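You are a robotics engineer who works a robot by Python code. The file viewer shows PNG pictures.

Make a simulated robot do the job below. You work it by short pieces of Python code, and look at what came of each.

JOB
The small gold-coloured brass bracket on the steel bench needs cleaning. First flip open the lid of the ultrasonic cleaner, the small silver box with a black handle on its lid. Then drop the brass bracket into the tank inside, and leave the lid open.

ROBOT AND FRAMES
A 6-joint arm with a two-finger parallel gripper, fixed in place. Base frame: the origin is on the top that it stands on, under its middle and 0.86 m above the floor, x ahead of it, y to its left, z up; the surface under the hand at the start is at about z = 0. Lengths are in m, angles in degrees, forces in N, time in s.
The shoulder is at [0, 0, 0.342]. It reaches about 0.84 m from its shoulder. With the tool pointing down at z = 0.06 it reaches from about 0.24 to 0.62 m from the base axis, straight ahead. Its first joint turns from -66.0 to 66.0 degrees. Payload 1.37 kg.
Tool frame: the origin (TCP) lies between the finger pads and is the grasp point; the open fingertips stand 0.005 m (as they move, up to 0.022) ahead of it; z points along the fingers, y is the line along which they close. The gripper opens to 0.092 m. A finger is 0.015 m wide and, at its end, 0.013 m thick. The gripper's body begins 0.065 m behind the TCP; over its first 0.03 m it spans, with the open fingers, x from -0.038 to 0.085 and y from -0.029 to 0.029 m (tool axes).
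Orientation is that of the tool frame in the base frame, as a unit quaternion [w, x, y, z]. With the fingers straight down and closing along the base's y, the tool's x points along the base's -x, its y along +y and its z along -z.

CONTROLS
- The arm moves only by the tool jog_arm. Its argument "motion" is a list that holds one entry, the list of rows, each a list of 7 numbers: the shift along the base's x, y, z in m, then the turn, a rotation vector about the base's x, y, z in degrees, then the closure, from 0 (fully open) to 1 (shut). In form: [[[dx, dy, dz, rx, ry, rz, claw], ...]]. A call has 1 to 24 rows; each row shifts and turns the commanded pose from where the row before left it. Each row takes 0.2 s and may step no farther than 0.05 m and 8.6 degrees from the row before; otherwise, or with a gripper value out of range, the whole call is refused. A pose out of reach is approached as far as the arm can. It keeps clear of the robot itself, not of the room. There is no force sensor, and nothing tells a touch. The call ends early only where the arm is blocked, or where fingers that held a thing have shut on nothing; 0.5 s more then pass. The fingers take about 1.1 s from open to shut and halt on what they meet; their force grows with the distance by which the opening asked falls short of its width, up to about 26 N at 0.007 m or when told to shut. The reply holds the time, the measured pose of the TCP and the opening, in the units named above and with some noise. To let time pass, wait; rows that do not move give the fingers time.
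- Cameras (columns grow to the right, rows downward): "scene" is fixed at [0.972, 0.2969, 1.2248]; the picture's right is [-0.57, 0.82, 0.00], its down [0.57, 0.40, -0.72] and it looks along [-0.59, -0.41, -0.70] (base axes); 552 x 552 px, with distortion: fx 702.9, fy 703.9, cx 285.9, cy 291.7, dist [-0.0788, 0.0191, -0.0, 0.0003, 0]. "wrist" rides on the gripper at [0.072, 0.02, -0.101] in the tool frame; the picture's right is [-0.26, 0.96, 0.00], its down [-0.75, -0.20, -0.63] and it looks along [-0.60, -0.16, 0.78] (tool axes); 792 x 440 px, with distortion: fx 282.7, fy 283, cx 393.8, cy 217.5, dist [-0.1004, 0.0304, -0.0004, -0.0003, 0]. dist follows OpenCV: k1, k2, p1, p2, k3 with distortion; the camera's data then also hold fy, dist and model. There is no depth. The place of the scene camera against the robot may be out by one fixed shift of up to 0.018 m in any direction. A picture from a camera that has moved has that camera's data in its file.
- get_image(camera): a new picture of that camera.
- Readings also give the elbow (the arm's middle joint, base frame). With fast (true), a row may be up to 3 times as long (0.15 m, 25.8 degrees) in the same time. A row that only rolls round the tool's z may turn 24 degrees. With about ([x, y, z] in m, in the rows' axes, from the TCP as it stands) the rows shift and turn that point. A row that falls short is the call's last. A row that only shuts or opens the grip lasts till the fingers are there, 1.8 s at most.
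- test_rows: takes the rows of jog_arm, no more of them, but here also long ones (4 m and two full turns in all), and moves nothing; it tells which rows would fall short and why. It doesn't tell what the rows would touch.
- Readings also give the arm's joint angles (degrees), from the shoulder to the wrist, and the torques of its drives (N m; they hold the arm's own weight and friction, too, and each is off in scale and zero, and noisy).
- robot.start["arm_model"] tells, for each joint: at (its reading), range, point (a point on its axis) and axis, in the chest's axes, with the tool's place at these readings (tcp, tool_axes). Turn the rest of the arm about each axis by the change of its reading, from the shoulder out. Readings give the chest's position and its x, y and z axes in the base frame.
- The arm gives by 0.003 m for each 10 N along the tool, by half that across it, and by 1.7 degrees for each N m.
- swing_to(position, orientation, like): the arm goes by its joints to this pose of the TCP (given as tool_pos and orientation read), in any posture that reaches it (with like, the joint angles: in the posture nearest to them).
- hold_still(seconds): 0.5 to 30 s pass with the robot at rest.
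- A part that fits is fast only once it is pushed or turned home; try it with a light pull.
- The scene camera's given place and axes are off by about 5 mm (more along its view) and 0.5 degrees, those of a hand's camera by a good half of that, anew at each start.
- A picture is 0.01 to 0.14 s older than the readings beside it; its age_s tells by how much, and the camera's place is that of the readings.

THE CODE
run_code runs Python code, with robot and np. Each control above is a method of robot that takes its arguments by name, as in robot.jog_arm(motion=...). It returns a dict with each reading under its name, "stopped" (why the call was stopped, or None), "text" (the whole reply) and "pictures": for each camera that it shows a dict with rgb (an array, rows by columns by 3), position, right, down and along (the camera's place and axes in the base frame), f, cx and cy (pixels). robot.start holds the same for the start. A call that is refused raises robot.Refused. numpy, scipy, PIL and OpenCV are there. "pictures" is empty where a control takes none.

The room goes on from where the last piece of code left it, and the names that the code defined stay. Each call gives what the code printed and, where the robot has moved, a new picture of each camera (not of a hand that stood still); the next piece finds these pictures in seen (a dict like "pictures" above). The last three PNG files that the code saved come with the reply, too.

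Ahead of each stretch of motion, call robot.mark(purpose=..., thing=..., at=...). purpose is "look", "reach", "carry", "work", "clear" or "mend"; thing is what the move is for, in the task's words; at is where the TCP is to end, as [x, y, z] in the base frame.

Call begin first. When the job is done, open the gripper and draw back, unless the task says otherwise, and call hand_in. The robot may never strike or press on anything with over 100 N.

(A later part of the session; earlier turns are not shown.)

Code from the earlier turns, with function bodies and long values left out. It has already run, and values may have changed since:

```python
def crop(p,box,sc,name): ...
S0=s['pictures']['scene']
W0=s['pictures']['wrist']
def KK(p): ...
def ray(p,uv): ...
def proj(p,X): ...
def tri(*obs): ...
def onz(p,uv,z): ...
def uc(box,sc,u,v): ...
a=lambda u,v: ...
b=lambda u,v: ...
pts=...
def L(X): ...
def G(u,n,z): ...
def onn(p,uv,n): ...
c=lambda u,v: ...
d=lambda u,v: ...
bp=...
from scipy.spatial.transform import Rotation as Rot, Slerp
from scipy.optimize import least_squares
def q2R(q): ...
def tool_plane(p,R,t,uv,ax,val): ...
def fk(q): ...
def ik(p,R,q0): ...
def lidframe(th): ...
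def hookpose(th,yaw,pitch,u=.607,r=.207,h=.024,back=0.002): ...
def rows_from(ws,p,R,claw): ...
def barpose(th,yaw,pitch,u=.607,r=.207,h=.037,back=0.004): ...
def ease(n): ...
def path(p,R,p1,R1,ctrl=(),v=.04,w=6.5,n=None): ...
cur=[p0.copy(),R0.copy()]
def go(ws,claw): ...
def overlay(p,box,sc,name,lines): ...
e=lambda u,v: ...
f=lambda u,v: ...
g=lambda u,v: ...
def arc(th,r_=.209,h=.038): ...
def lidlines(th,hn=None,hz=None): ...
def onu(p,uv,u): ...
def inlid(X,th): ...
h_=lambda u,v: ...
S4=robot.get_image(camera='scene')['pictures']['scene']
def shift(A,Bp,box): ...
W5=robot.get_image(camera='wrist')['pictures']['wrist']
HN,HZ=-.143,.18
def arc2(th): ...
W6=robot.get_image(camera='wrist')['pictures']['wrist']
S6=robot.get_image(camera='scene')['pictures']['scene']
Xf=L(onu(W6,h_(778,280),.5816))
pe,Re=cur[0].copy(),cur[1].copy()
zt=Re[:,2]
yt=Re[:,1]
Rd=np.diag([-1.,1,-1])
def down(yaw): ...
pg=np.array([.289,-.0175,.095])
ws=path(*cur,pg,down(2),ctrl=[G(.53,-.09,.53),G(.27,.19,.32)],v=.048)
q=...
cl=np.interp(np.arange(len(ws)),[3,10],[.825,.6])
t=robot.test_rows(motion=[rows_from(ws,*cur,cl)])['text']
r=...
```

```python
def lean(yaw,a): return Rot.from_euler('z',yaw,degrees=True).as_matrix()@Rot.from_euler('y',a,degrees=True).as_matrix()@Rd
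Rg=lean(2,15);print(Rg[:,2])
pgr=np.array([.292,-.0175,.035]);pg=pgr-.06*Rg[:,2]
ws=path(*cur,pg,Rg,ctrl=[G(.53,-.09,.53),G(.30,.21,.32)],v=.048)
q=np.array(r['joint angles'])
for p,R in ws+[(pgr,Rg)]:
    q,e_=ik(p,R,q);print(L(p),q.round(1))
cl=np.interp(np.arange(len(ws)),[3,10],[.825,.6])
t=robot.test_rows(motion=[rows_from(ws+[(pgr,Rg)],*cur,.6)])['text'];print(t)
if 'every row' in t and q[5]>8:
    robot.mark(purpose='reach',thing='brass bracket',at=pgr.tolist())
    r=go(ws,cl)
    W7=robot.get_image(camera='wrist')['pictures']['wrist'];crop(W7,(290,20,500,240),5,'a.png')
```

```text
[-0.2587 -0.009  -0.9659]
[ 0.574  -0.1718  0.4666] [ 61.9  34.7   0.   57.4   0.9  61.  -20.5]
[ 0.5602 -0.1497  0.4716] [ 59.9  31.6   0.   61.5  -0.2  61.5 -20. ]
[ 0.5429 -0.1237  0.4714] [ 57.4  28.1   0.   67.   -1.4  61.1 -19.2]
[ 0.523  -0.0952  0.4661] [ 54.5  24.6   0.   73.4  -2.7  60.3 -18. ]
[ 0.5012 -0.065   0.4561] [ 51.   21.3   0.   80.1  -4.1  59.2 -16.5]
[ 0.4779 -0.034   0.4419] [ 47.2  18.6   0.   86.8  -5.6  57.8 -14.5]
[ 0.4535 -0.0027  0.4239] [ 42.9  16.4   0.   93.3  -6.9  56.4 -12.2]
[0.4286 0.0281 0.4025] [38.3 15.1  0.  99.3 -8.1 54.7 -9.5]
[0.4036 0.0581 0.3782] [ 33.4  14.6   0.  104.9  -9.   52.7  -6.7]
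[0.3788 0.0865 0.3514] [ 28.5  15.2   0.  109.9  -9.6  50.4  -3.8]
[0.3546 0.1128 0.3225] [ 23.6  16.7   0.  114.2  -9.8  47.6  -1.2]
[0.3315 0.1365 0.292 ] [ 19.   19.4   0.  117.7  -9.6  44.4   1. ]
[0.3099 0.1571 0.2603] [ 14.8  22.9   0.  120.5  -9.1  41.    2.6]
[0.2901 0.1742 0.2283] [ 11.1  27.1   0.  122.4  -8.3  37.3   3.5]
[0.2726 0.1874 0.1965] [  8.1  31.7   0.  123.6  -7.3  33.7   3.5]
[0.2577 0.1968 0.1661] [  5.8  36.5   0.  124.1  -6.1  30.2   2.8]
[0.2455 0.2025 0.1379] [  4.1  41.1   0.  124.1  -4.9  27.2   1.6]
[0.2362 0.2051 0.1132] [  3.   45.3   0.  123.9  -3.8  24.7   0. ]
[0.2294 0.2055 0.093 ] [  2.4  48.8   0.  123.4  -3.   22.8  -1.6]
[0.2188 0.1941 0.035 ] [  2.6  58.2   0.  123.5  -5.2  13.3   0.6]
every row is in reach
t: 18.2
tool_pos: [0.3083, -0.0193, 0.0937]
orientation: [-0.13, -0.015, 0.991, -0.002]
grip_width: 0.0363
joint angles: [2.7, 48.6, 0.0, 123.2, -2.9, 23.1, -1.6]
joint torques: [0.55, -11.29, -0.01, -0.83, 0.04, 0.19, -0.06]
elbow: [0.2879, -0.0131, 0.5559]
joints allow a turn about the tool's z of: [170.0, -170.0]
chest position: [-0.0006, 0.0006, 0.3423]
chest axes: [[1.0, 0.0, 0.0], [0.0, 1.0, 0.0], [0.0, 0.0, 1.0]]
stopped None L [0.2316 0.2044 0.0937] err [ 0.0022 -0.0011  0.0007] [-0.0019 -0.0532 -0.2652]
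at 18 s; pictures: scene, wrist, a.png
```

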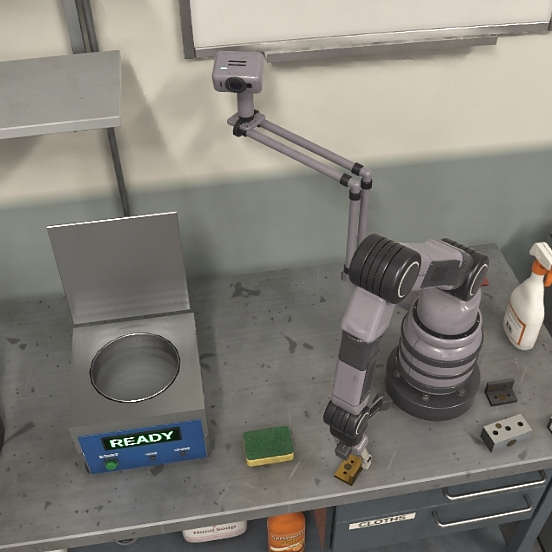

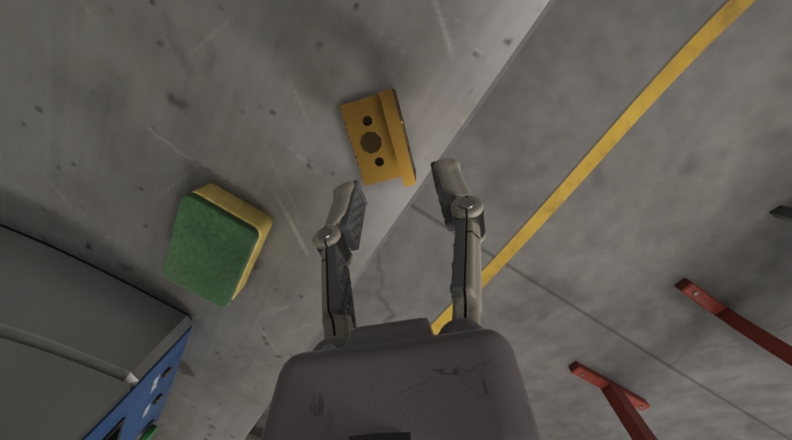

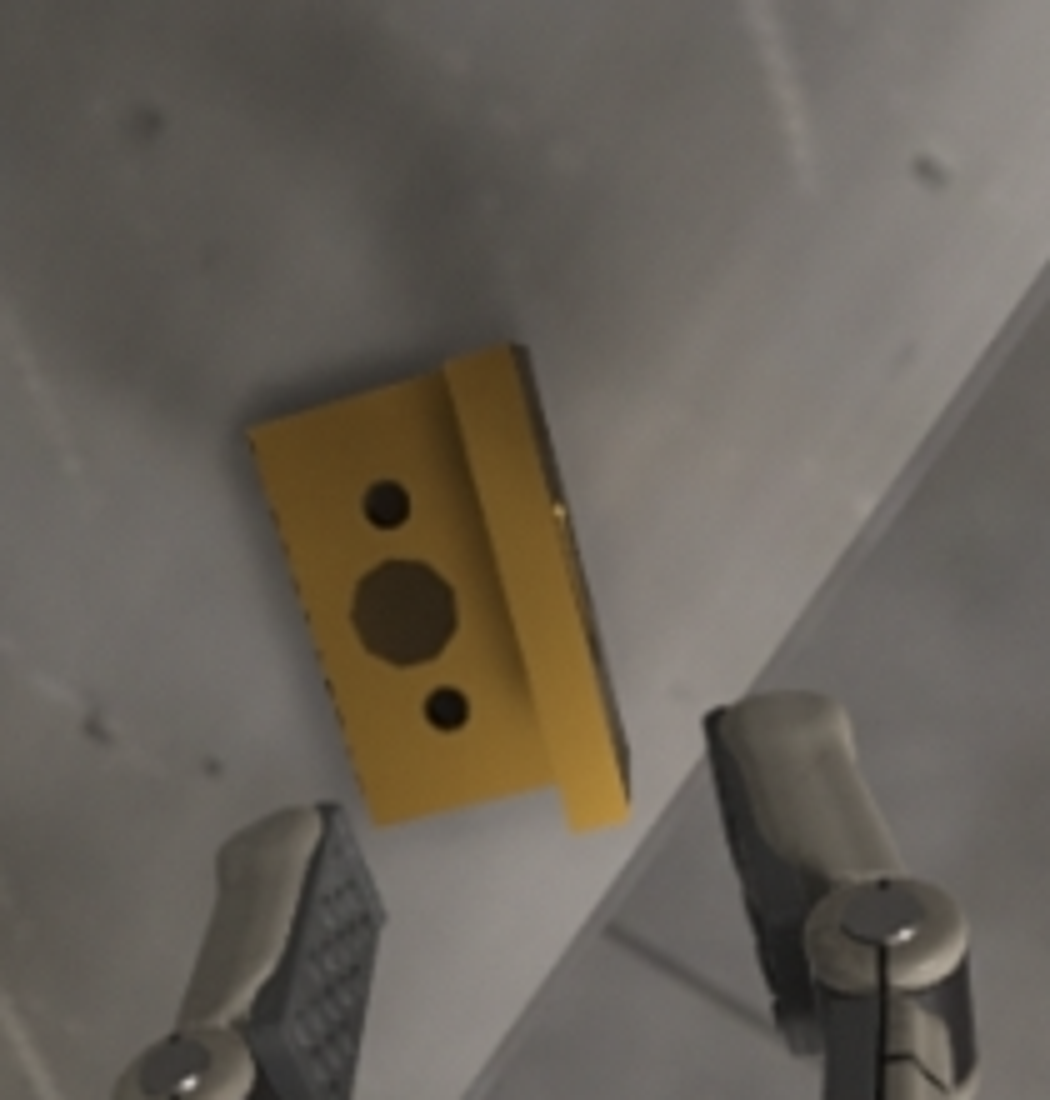

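```python
k7=lambda u,v:uc((290,20),5,u,v)
o7={'hole':k7(404,611),'h1':k7(386,504),'h2':k7(447,708),'c1':k7(250,431),'c2':k7(376,827),'t1':k7(510,343),'t2':k7(630,822),'t3':k7(574,835)}
for k,uv in o7.items():print(k,*tri((W0,bp[k][1]),(W7,uv)),*tri((S0,bp[k][0]),(W7,uv)),onz(W7,uv,.034 if k[0]=='t' else .007))
print(onz(W7,k7(444,364),.034))
print('bottom',onz(W7,k7(526,346),0),onz(W7,k7(631,752),0),'inner',onz(W7,k7(556,785),.007))
S7=robot.get_image(camera='scene')['pictures']['scene']
# scene camera shift from wrist-measured points
ref=[(G(.5816,.0695,.178),pts['footR'][0]),(G(.662,.0695,.178),pts['footL'][0]),(G(.7374,.099,.178),pts['frontL'][0]),(onz(W7,o7['hole'],.007),bp['hole'][0]),(onz(W7,o7['c1'],.007),bp['c1'][0]),(G(.5668,-.4093,.628),(120,51))]
def sh(p,d): return {**p,'position':p['position']+d}
rs=least_squares(lambda d:np.ravel([proj(sh(S0,d),X)[0]-uv for X,uv in ref]),np.zeros(3));print(rs.x,rs.fun);dS=rs.x
k4=lambda u,v:uc((40,285),5,u,v)
rim=np.array([L(onz(sh(S4,dS),k4(*uv),.17)) for uv in[(251,440),(290,530),(440,583),(610,530),(698,380),(660,295),(300,320)]])
cf=least_squares(lambda c:np.hypot(rim[:,0]-c[0],rim[:,1]-c[1])-c[2],[.62,0,.08]).x;print('tank',cf)
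print('box corners',L(onn(sh(S4,dS),k4(143,716),.102)),L(onn(sh(S4,dS),k4(820,622),.102)))
circ=lambda z,rr:[G(cf[0]+rr*np.cos(t),cf[1]+rr*np.sin(t),z) for t in np.linspace(0,6.283,30)]
overlay(sh(S7,dS),(60,300,220,440),6,'a.png',[circ(.17,cf[2]),circ(.12,cf[2]),circ(.07,cf[2])])
crop(S7,(60,300,220,440),6,'b.png')
```

```text
hole [ 0.2906 -0.0384 -0.0015] [0.0007, 0.0007] [ 0.2872 -0.0309  0.0163] [0.0039, 0.0039] [ 0.2889 -0.0366  0.007 ]
h1 [ 0.2753 -0.0371 -0.0012] [0.0008, 0.0008] [ 0.273  -0.0296  0.0169] [0.004, 0.004] [ 0.2741 -0.0353  0.007 ]
h2 [ 0.306  -0.0356 -0.002 ] [0.0006, 0.0006] [ 0.3015 -0.0288  0.0152] [0.0037, 0.0037] [ 0.3037 -0.0339  0.007 ]
c1 [ 0.2608 -0.0532  0.0002] [0.0005, 0.0005] [ 0.2606 -0.0438  0.0217] [0.0035, 0.0035] [ 0.2604 -0.0512  0.007 ]
c2 [ 0.3221 -0.0512 -0.0021] [0.0006, 0.0006] [ 0.3168 -0.0438  0.0137] [0.0033, 0.0033] [ 0.319  -0.0489  0.007 ]
t1 [ 0.2594 -0.0132  0.0266] [0.0013, 0.0013] [ 0.2574 -0.0071  0.0418] [0.0046, 0.0046] [ 0.2585 -0.012   0.034 ]
t2 [ 0.3203 -0.0102  0.0268] [0.0003, 0.0003] [ 0.3151 -0.0057  0.0394] [0.0039, 0.0039] [ 0.3177 -0.0098  0.034 ]
t3 [ 0.3213 -0.0183  0.0238] [0.0002, 0.0002] [ 0.3152 -0.0127  0.0401] [0.0039, 0.0039] [ 0.318  -0.0172  0.034 ]
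[ 0.259  -0.0199  0.034 ]
bottom [ 0.2583 -0.0123  0.    ] [ 0.3174 -0.0095  0.    ] inner [ 0.3182 -0.0209  0.007 ]
[ 0.0071 -0.0084  0.0001] [-1.3001 -0.6893 -1.2141 -0.3582  0.3752 -0.3516  0.5288  0.26    0.3273
  0.7524  1.3948  0.5291]
tank [ 0.6193 -0.0205  0.0871]
box corners [0.7447 0.102  0.1636] [0.4968 0.102  0.1617]
at 18 s; pictures: a.png, b.png
```

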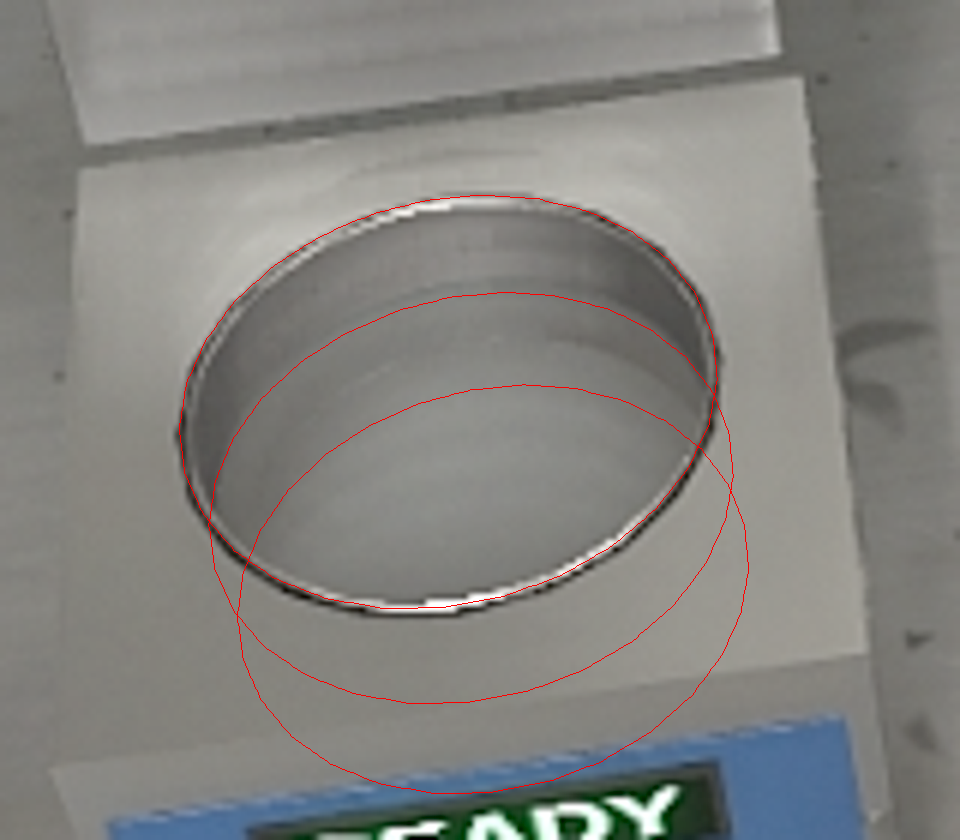

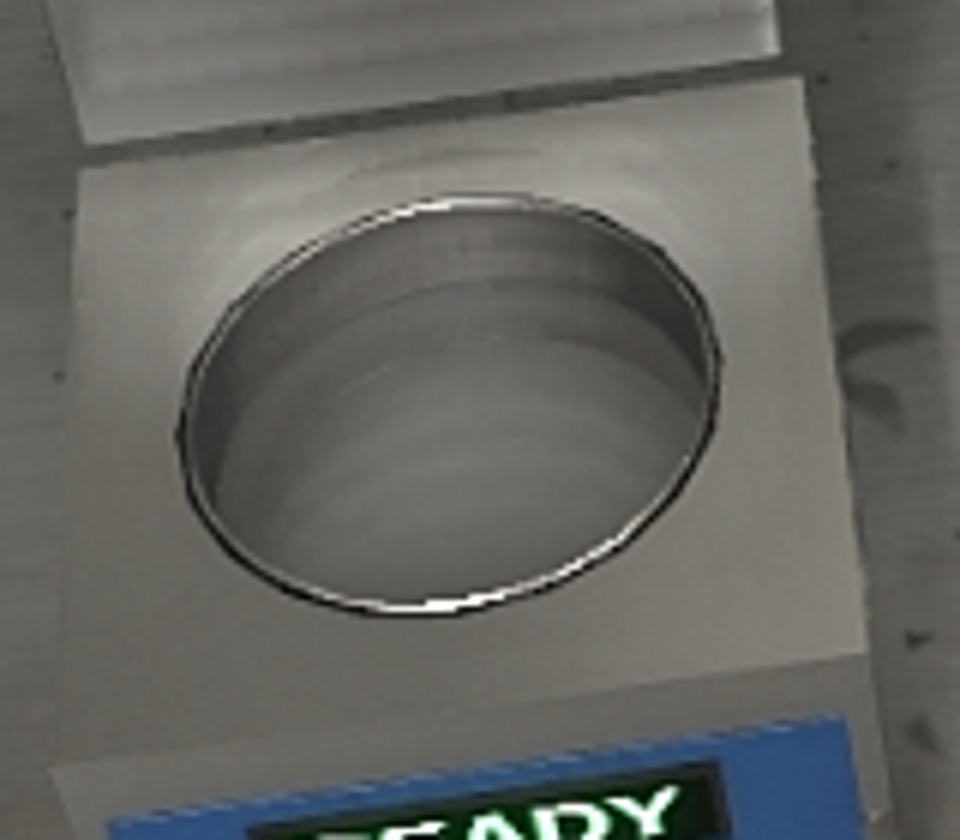

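```python
Rg=lean(2.5,15);pgr=np.array([.2915,-.0152,.0345])
ws=path(*cur,pgr,Rg,n=4);ws.append(ws[-1])
r=go(ws,[.6,.64,.68,.68,1])
```

```text
t: 20.3
tool_pos: [0.292, -0.0144, 0.0364]
orientation: [-0.131, -0.02, 0.991, -0.002]
grip_width: 0.0082
joint angles: [2.2, 58.0, 0.0, 123.6, -4.9, 13.3, 0.5]
joint torques: [0.28, -11.89, 0.02, 0.21, 0.06, 0.16, -0.07]
elbow: [0.3182, -0.0108, 0.5063]
joints allow a turn about the tool's z of: [170.0, -170.0]
chest position: [-0.0006, 0.0006, 0.3423]
chest axes: [[1.0, 0.0, 0.0], [0.0, 1.0, 0.0], [0.0, 0.0, 1.0]]
stopped None L [0.2167 0.1963 0.0364] err [-0.0002  0.0009  0.0019] [ 0.0706  0.062  -0.1973]
at 20 s; pictures: scene, wrist
```

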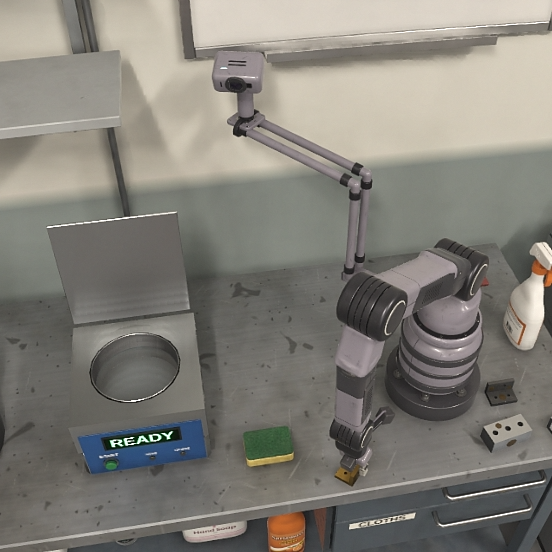

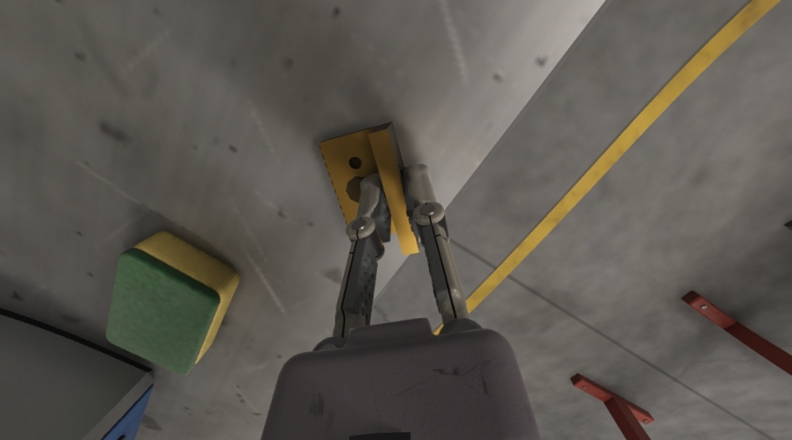

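```python
Rt=lean(-20,7);ph=G(.597,-.003,.237);prel=G(.597,-.003,.15)
ws=path(*cur,ph,Rt,ctrl=[G(.225,.20,.25),G(.42,.10,.32)],v=.044)
q=np.array(r['joint angles'])
for p,R in ws+[(prel,Rt)]:
    q,e_=ik(p,R,q);print(L(p),q.round(1))
t=robot.test_rows(motion=[rows_from(ws+[(prel,Rt)],*cur,1)])['text'];print(t)
if 'every row' in t:
    robot.mark(purpose='carry',thing='brass bracket',at=prel.tolist())
    r=go(ws,1)
    W8=robot.get_image(camera='wrist')['pictures']['wrist']
    overlay(W8,(150,0,650,380),3,'a.png',[circ(.17,cf[2]),circ(.10,cf[2]-.004)])
```

```text
[0.2181 0.1955 0.054 ] [  2.4  54.9   0.  124.9  -4.3  14.9   0.1]
[0.2214 0.1948 0.0785] [  3.   50.6   0.  126.1  -3.4  17.7  -0.3]
[0.2278 0.1926 0.1069] [  4.1  45.7   0.  126.7  -2.9  21.5  -0.8]
[0.2387 0.1881 0.1377] [  6.   40.6   0.  126.5  -2.8  26.4  -1.6]
[0.255  0.1807 0.1691] [  8.7  35.9   0.  125.   -2.9  32.   -2.9]
[0.2773 0.17   0.1986] [ 12.3  32.3   0.  122.1  -3.2  38.   -4.8]
[0.3051 0.1562 0.2243] [ 16.5  30.2   0.  117.8  -3.6  43.8  -7.4]
[0.3372 0.1399 0.2445] [ 20.9  29.8   0.  112.3  -3.9  49.  -10.2]
[0.3719 0.1218 0.2588] [ 25.3  30.9   0.  105.8  -4.   53.5 -12.9]
[0.4076 0.1028 0.2674] [ 29.2  33.4   0.   98.7  -4.1  57.5 -15.5]
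[0.4429 0.0837 0.2708] [ 32.8  36.8   0.   91.   -4.1  61.1 -17.7]
[0.4767 0.0651 0.2699] [ 35.8  41.    0.   82.8  -3.9  64.6 -19.5]
[0.5081 0.0477 0.2658] [ 38.3  45.5   0.   74.4  -3.7  67.9 -20.9]
[0.5364 0.0318 0.2594] [ 40.4  50.3   0.   65.6  -3.5  71.4 -22. ]
[0.5609 0.0178 0.2518] [ 42.1  55.3   0.   56.7  -3.3  75.  -22.8]
[0.5812 0.0061 0.244 ] [ 43.4  60.2   0.   47.6  -3.1  78.8 -23.4]
[ 0.597 -0.003  0.237] [ 44.3  65.    0.   38.6  -2.9  82.8 -23.8]
[ 0.597 -0.003  0.15 ] [ 44.3  71.1   0.   42.9  -3.   72.4 -23.3]
every row is in reach
t: 24.1
tool_pos: [0.4201, -0.4245, 0.2397]
orientation: [-0.061, 0.175, 0.983, 0.011]
grip_width: 0.0082
joint angles: [44.4, 65.0, 0.0, 38.2, -2.9, 83.3, -23.6]
joint torques: [0.24, -18.77, -0.03, -5.02, -0.15, 0.09, -0.04]
elbow: [0.2397, -0.2393, 0.4677]
joints allow a turn about the tool's z of: [190.0, -140.0]
chest position: [-0.0006, 0.0006, 0.3423]
chest axes: [[1.0, 0.0, 0.0], [0.0, 1.0, 0.0], [0.0, 0.0, 1.0]]
stopped None L [ 0.5972 -0.0031  0.2397] err [ 0.0002 -0.0001  0.0027] [ 0.0508  0.0929 -0.1898]
at 24 s; pictures: scene, wrist, a.png
```

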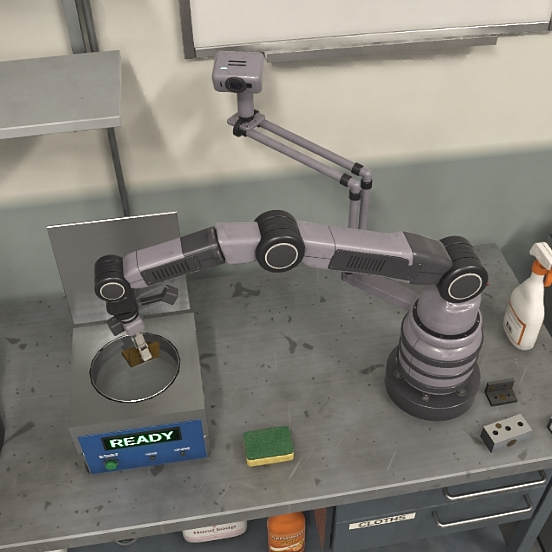

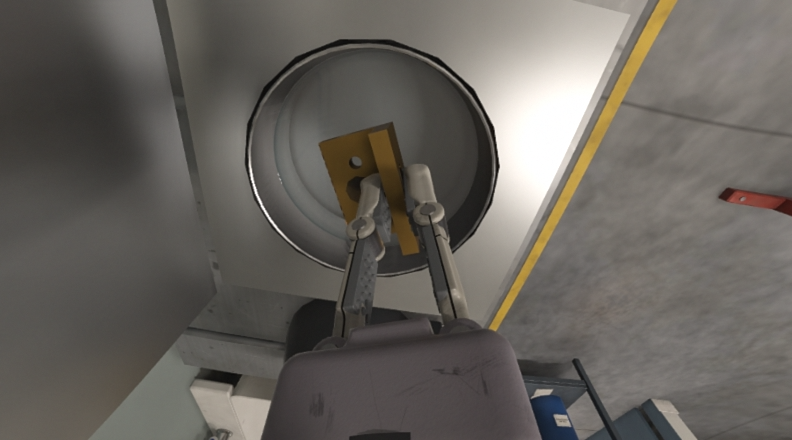

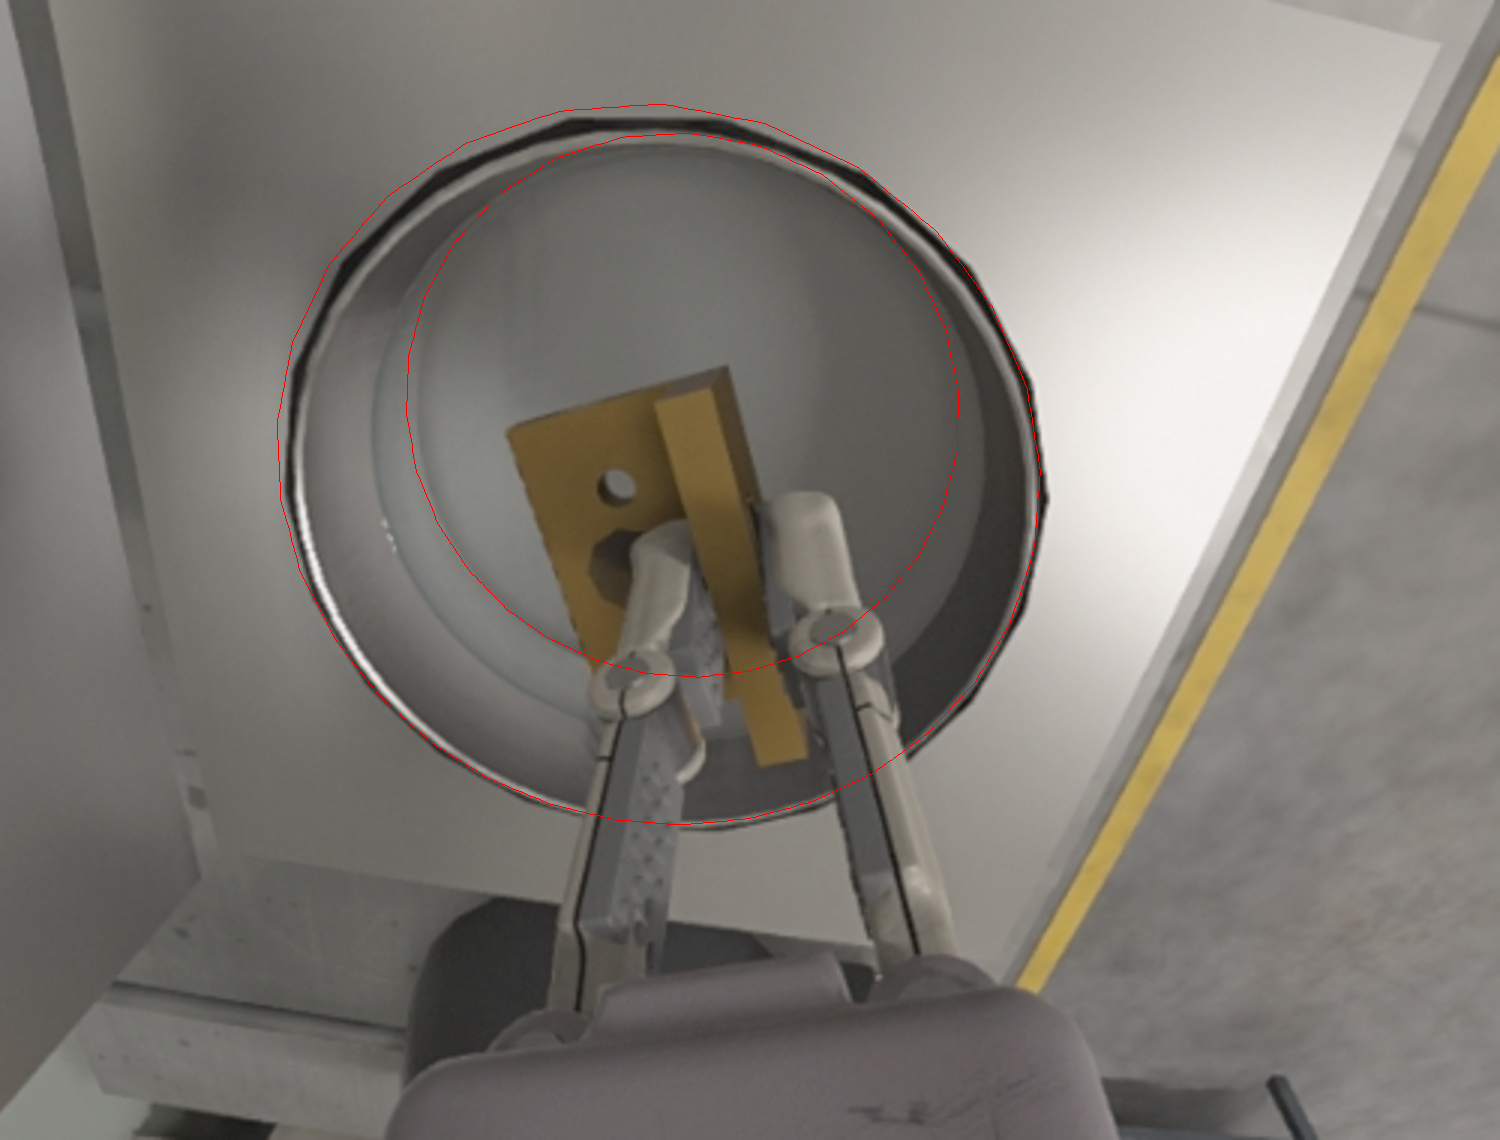

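```python
prel=G(.602,-.004,.153)
r=go(path(*cur,prel,Rt,n=5),1)
if r['stopped'] is None and np.linalg.norm(np.array(r['tool_pos'])-prel)<.006:
    pend=G(.50,.06,.33)
    robot.mark(purpose='clear',thing='brass bracket',at=pend.tolist())
    r=go([(prel,Rt)],.62)
```

```text
t: 25.5
tool_pos: [0.424, -0.4296, 0.1511]
orientation: [-0.061, 0.175, 0.983, 0.01]
grip_width: 0.0082
joint angles: [44.4, 73.1, 0.0, 37.7, -3.0, 75.6, -23.2]
joint torques: [0.01, -18.72, -0.1, -4.92, -0.08, 0.16, 0.0]
elbow: [0.2507, -0.2463, 0.4159]
joints allow a turn about the tool's z of: [190.0, -140.0]
chest position: [-0.0006, 0.0006, 0.3423]
chest axes: [[1.0, 0.0, 0.0], [0.0, 1.0, 0.0], [0.0, 0.0, 1.0]]
stopped None L [ 0.6036 -0.004   0.1511] err [ 0.0016  0.     -0.0019] [-0.0618  0.1127 -0.1829]
t: 26.5
tool_pos: [0.4238, -0.4297, 0.1515]
orientation: [-0.061, 0.175, 0.983, 0.01]
grip_width: 0.0343
joint angles: [44.4, 73.0, 0.0, 37.8, -3.0, 75.6, -23.3]
joint torques: [0.28, -16.67, -0.12, -4.18, -0.01, 0.1, -0.03]
elbow: [0.2507, -0.2463, 0.4159]
joints allow a turn about the tool's z of: [190.0, -140.0]
chest position: [-0.0006, 0.0006, 0.3423]
chest axes: [[1.0, 0.0, 0.0], [0.0, 1.0, 0.0], [0.0, 0.0, 1.0]]
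stopped None L [ 0.6035 -0.0042  0.1515] err [ 0.0015 -0.0002 -0.0015] [-0.0618  0.1127 -0.1829]
at 27 s; pictures: scene, wrist
```

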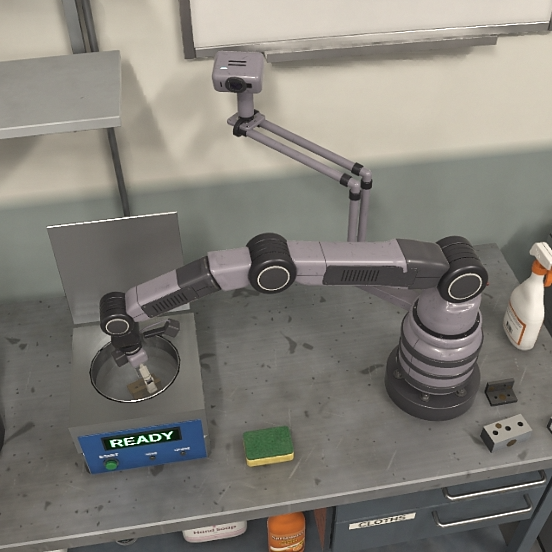

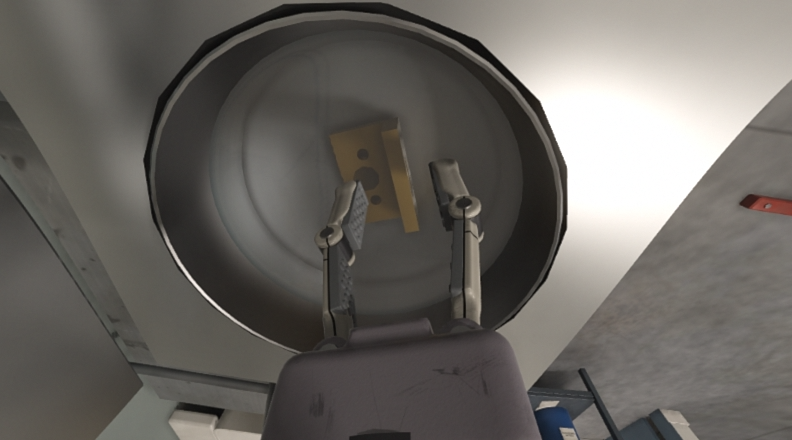

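```python
ws=path(*cur,pend,Rt,ctrl=[G(.595,0,.28)],v=.04)
cl=np.interp(np.arange(len(ws)),[1,len(ws)-1],[.62,0])
r=go(ws,cl)
S9=robot.get_image(camera='scene')['pictures']['scene']
print('box',shift(S0,S9,(85,430,200,465)));print('sponge',shift(S0,S9,(235,420,305,472)));print('lid',shift(S7,S9,(40,215,80,270)))
crop(S9,(30,190,310,490),4,'a.png')
```

```text
t: 28.6
tool_pos: [0.3964, -0.3123, 0.3315]
orientation: [-0.058, 0.175, 0.983, 0.009]
grip_width: 0.0914
joint angles: [37.4, 39.8, 0.0, 71.5, -2.2, 75.2, -16.4]
joint torques: [-0.16, -13.47, -0.13, -4.28, 0.05, 0.15, 0.0]
elbow: [0.1992, -0.1547, 0.5957]
joints allow a turn about the tool's z of: [180.0, -150.0]
chest position: [-0.0006, 0.0006, 0.3423]
chest axes: [[1.0, 0.0, 0.0], [0.0, 1.0, 0.0], [0.0, 0.0, 1.0]]
stopped None L [0.5011 0.0595 0.3315] err [ 0.0011 -0.0005  0.0015] [-0.234  -0.2052 -0.1797]
box (0.9998795026596187, array([[ 1.    , -0.0002,  0.0008],
       [ 0.0002,  1.    , -0.0156]], dtype=float32))
sponge (0.9997775534535819, array([[ 1.    , -0.0003, -0.0111],
       [ 0.0003,  1.    ,  0.0021]], dtype=float32))
lid (0.9989977567845411, array([[ 1.    , -0.0002,  0.0196],
       [ 0.0002,  1.    ,  0.0192]], dtype=float32))
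at 29 s; pictures: scene, wrist, a.png
```

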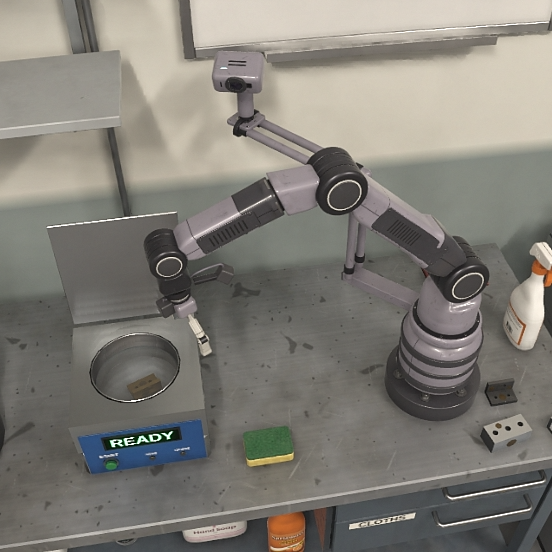

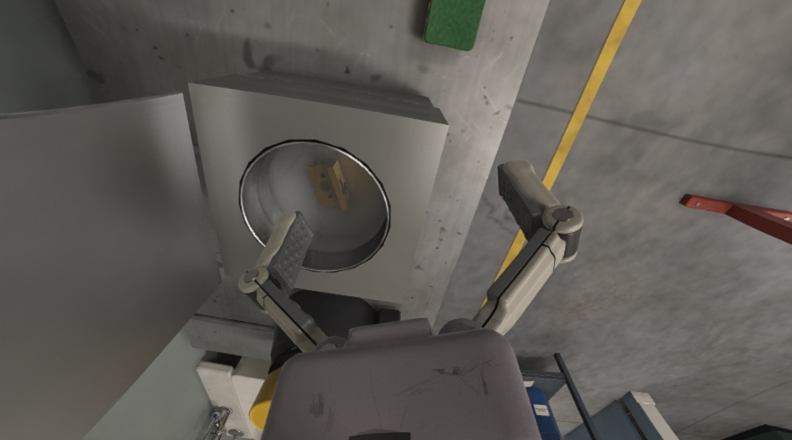

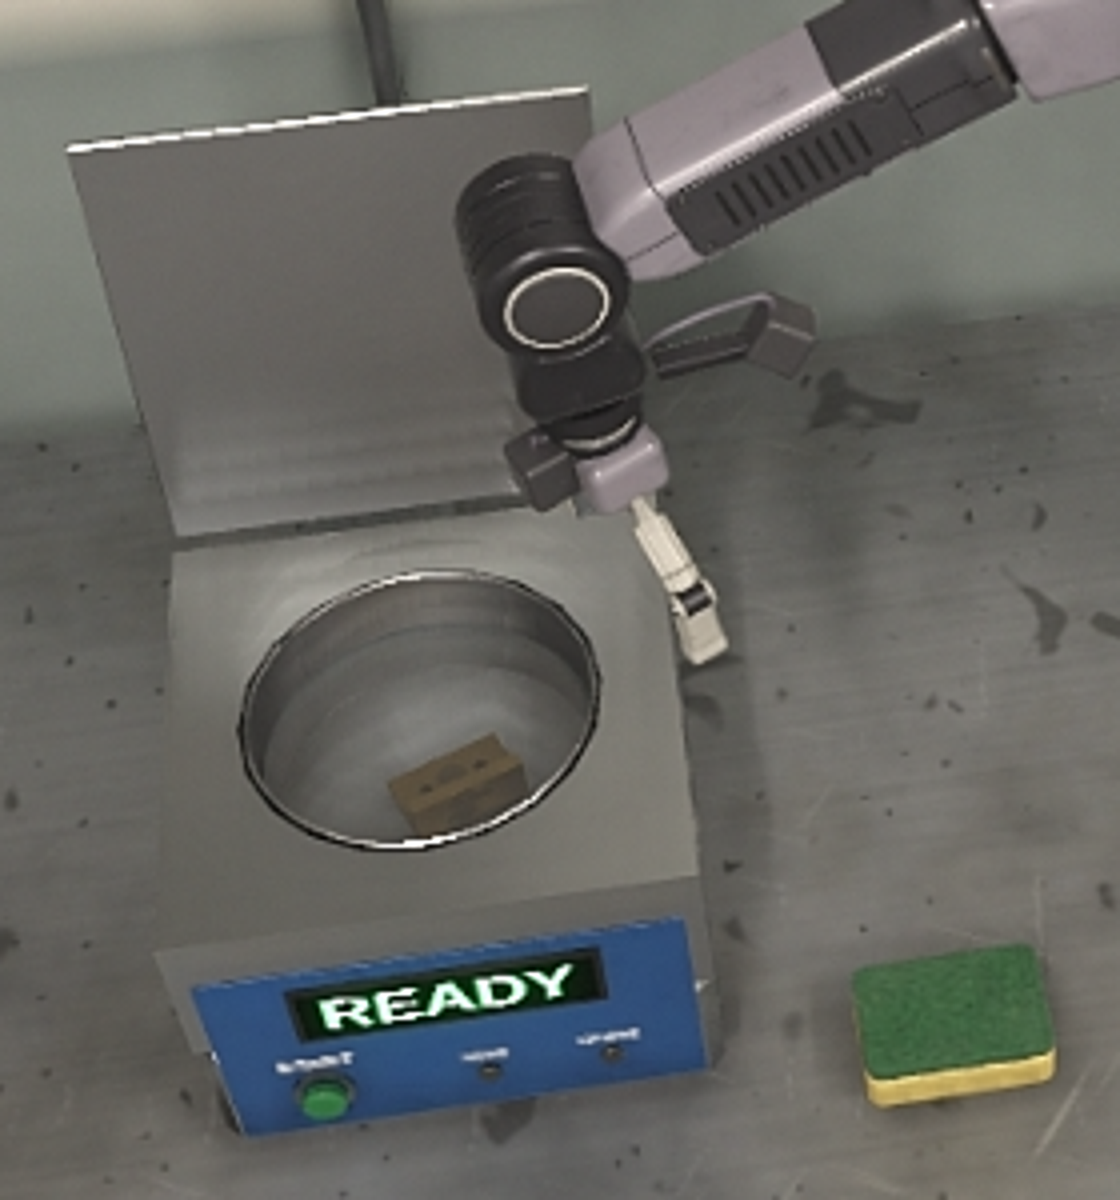

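Request:
hand_in()

```text
Handed in.
```

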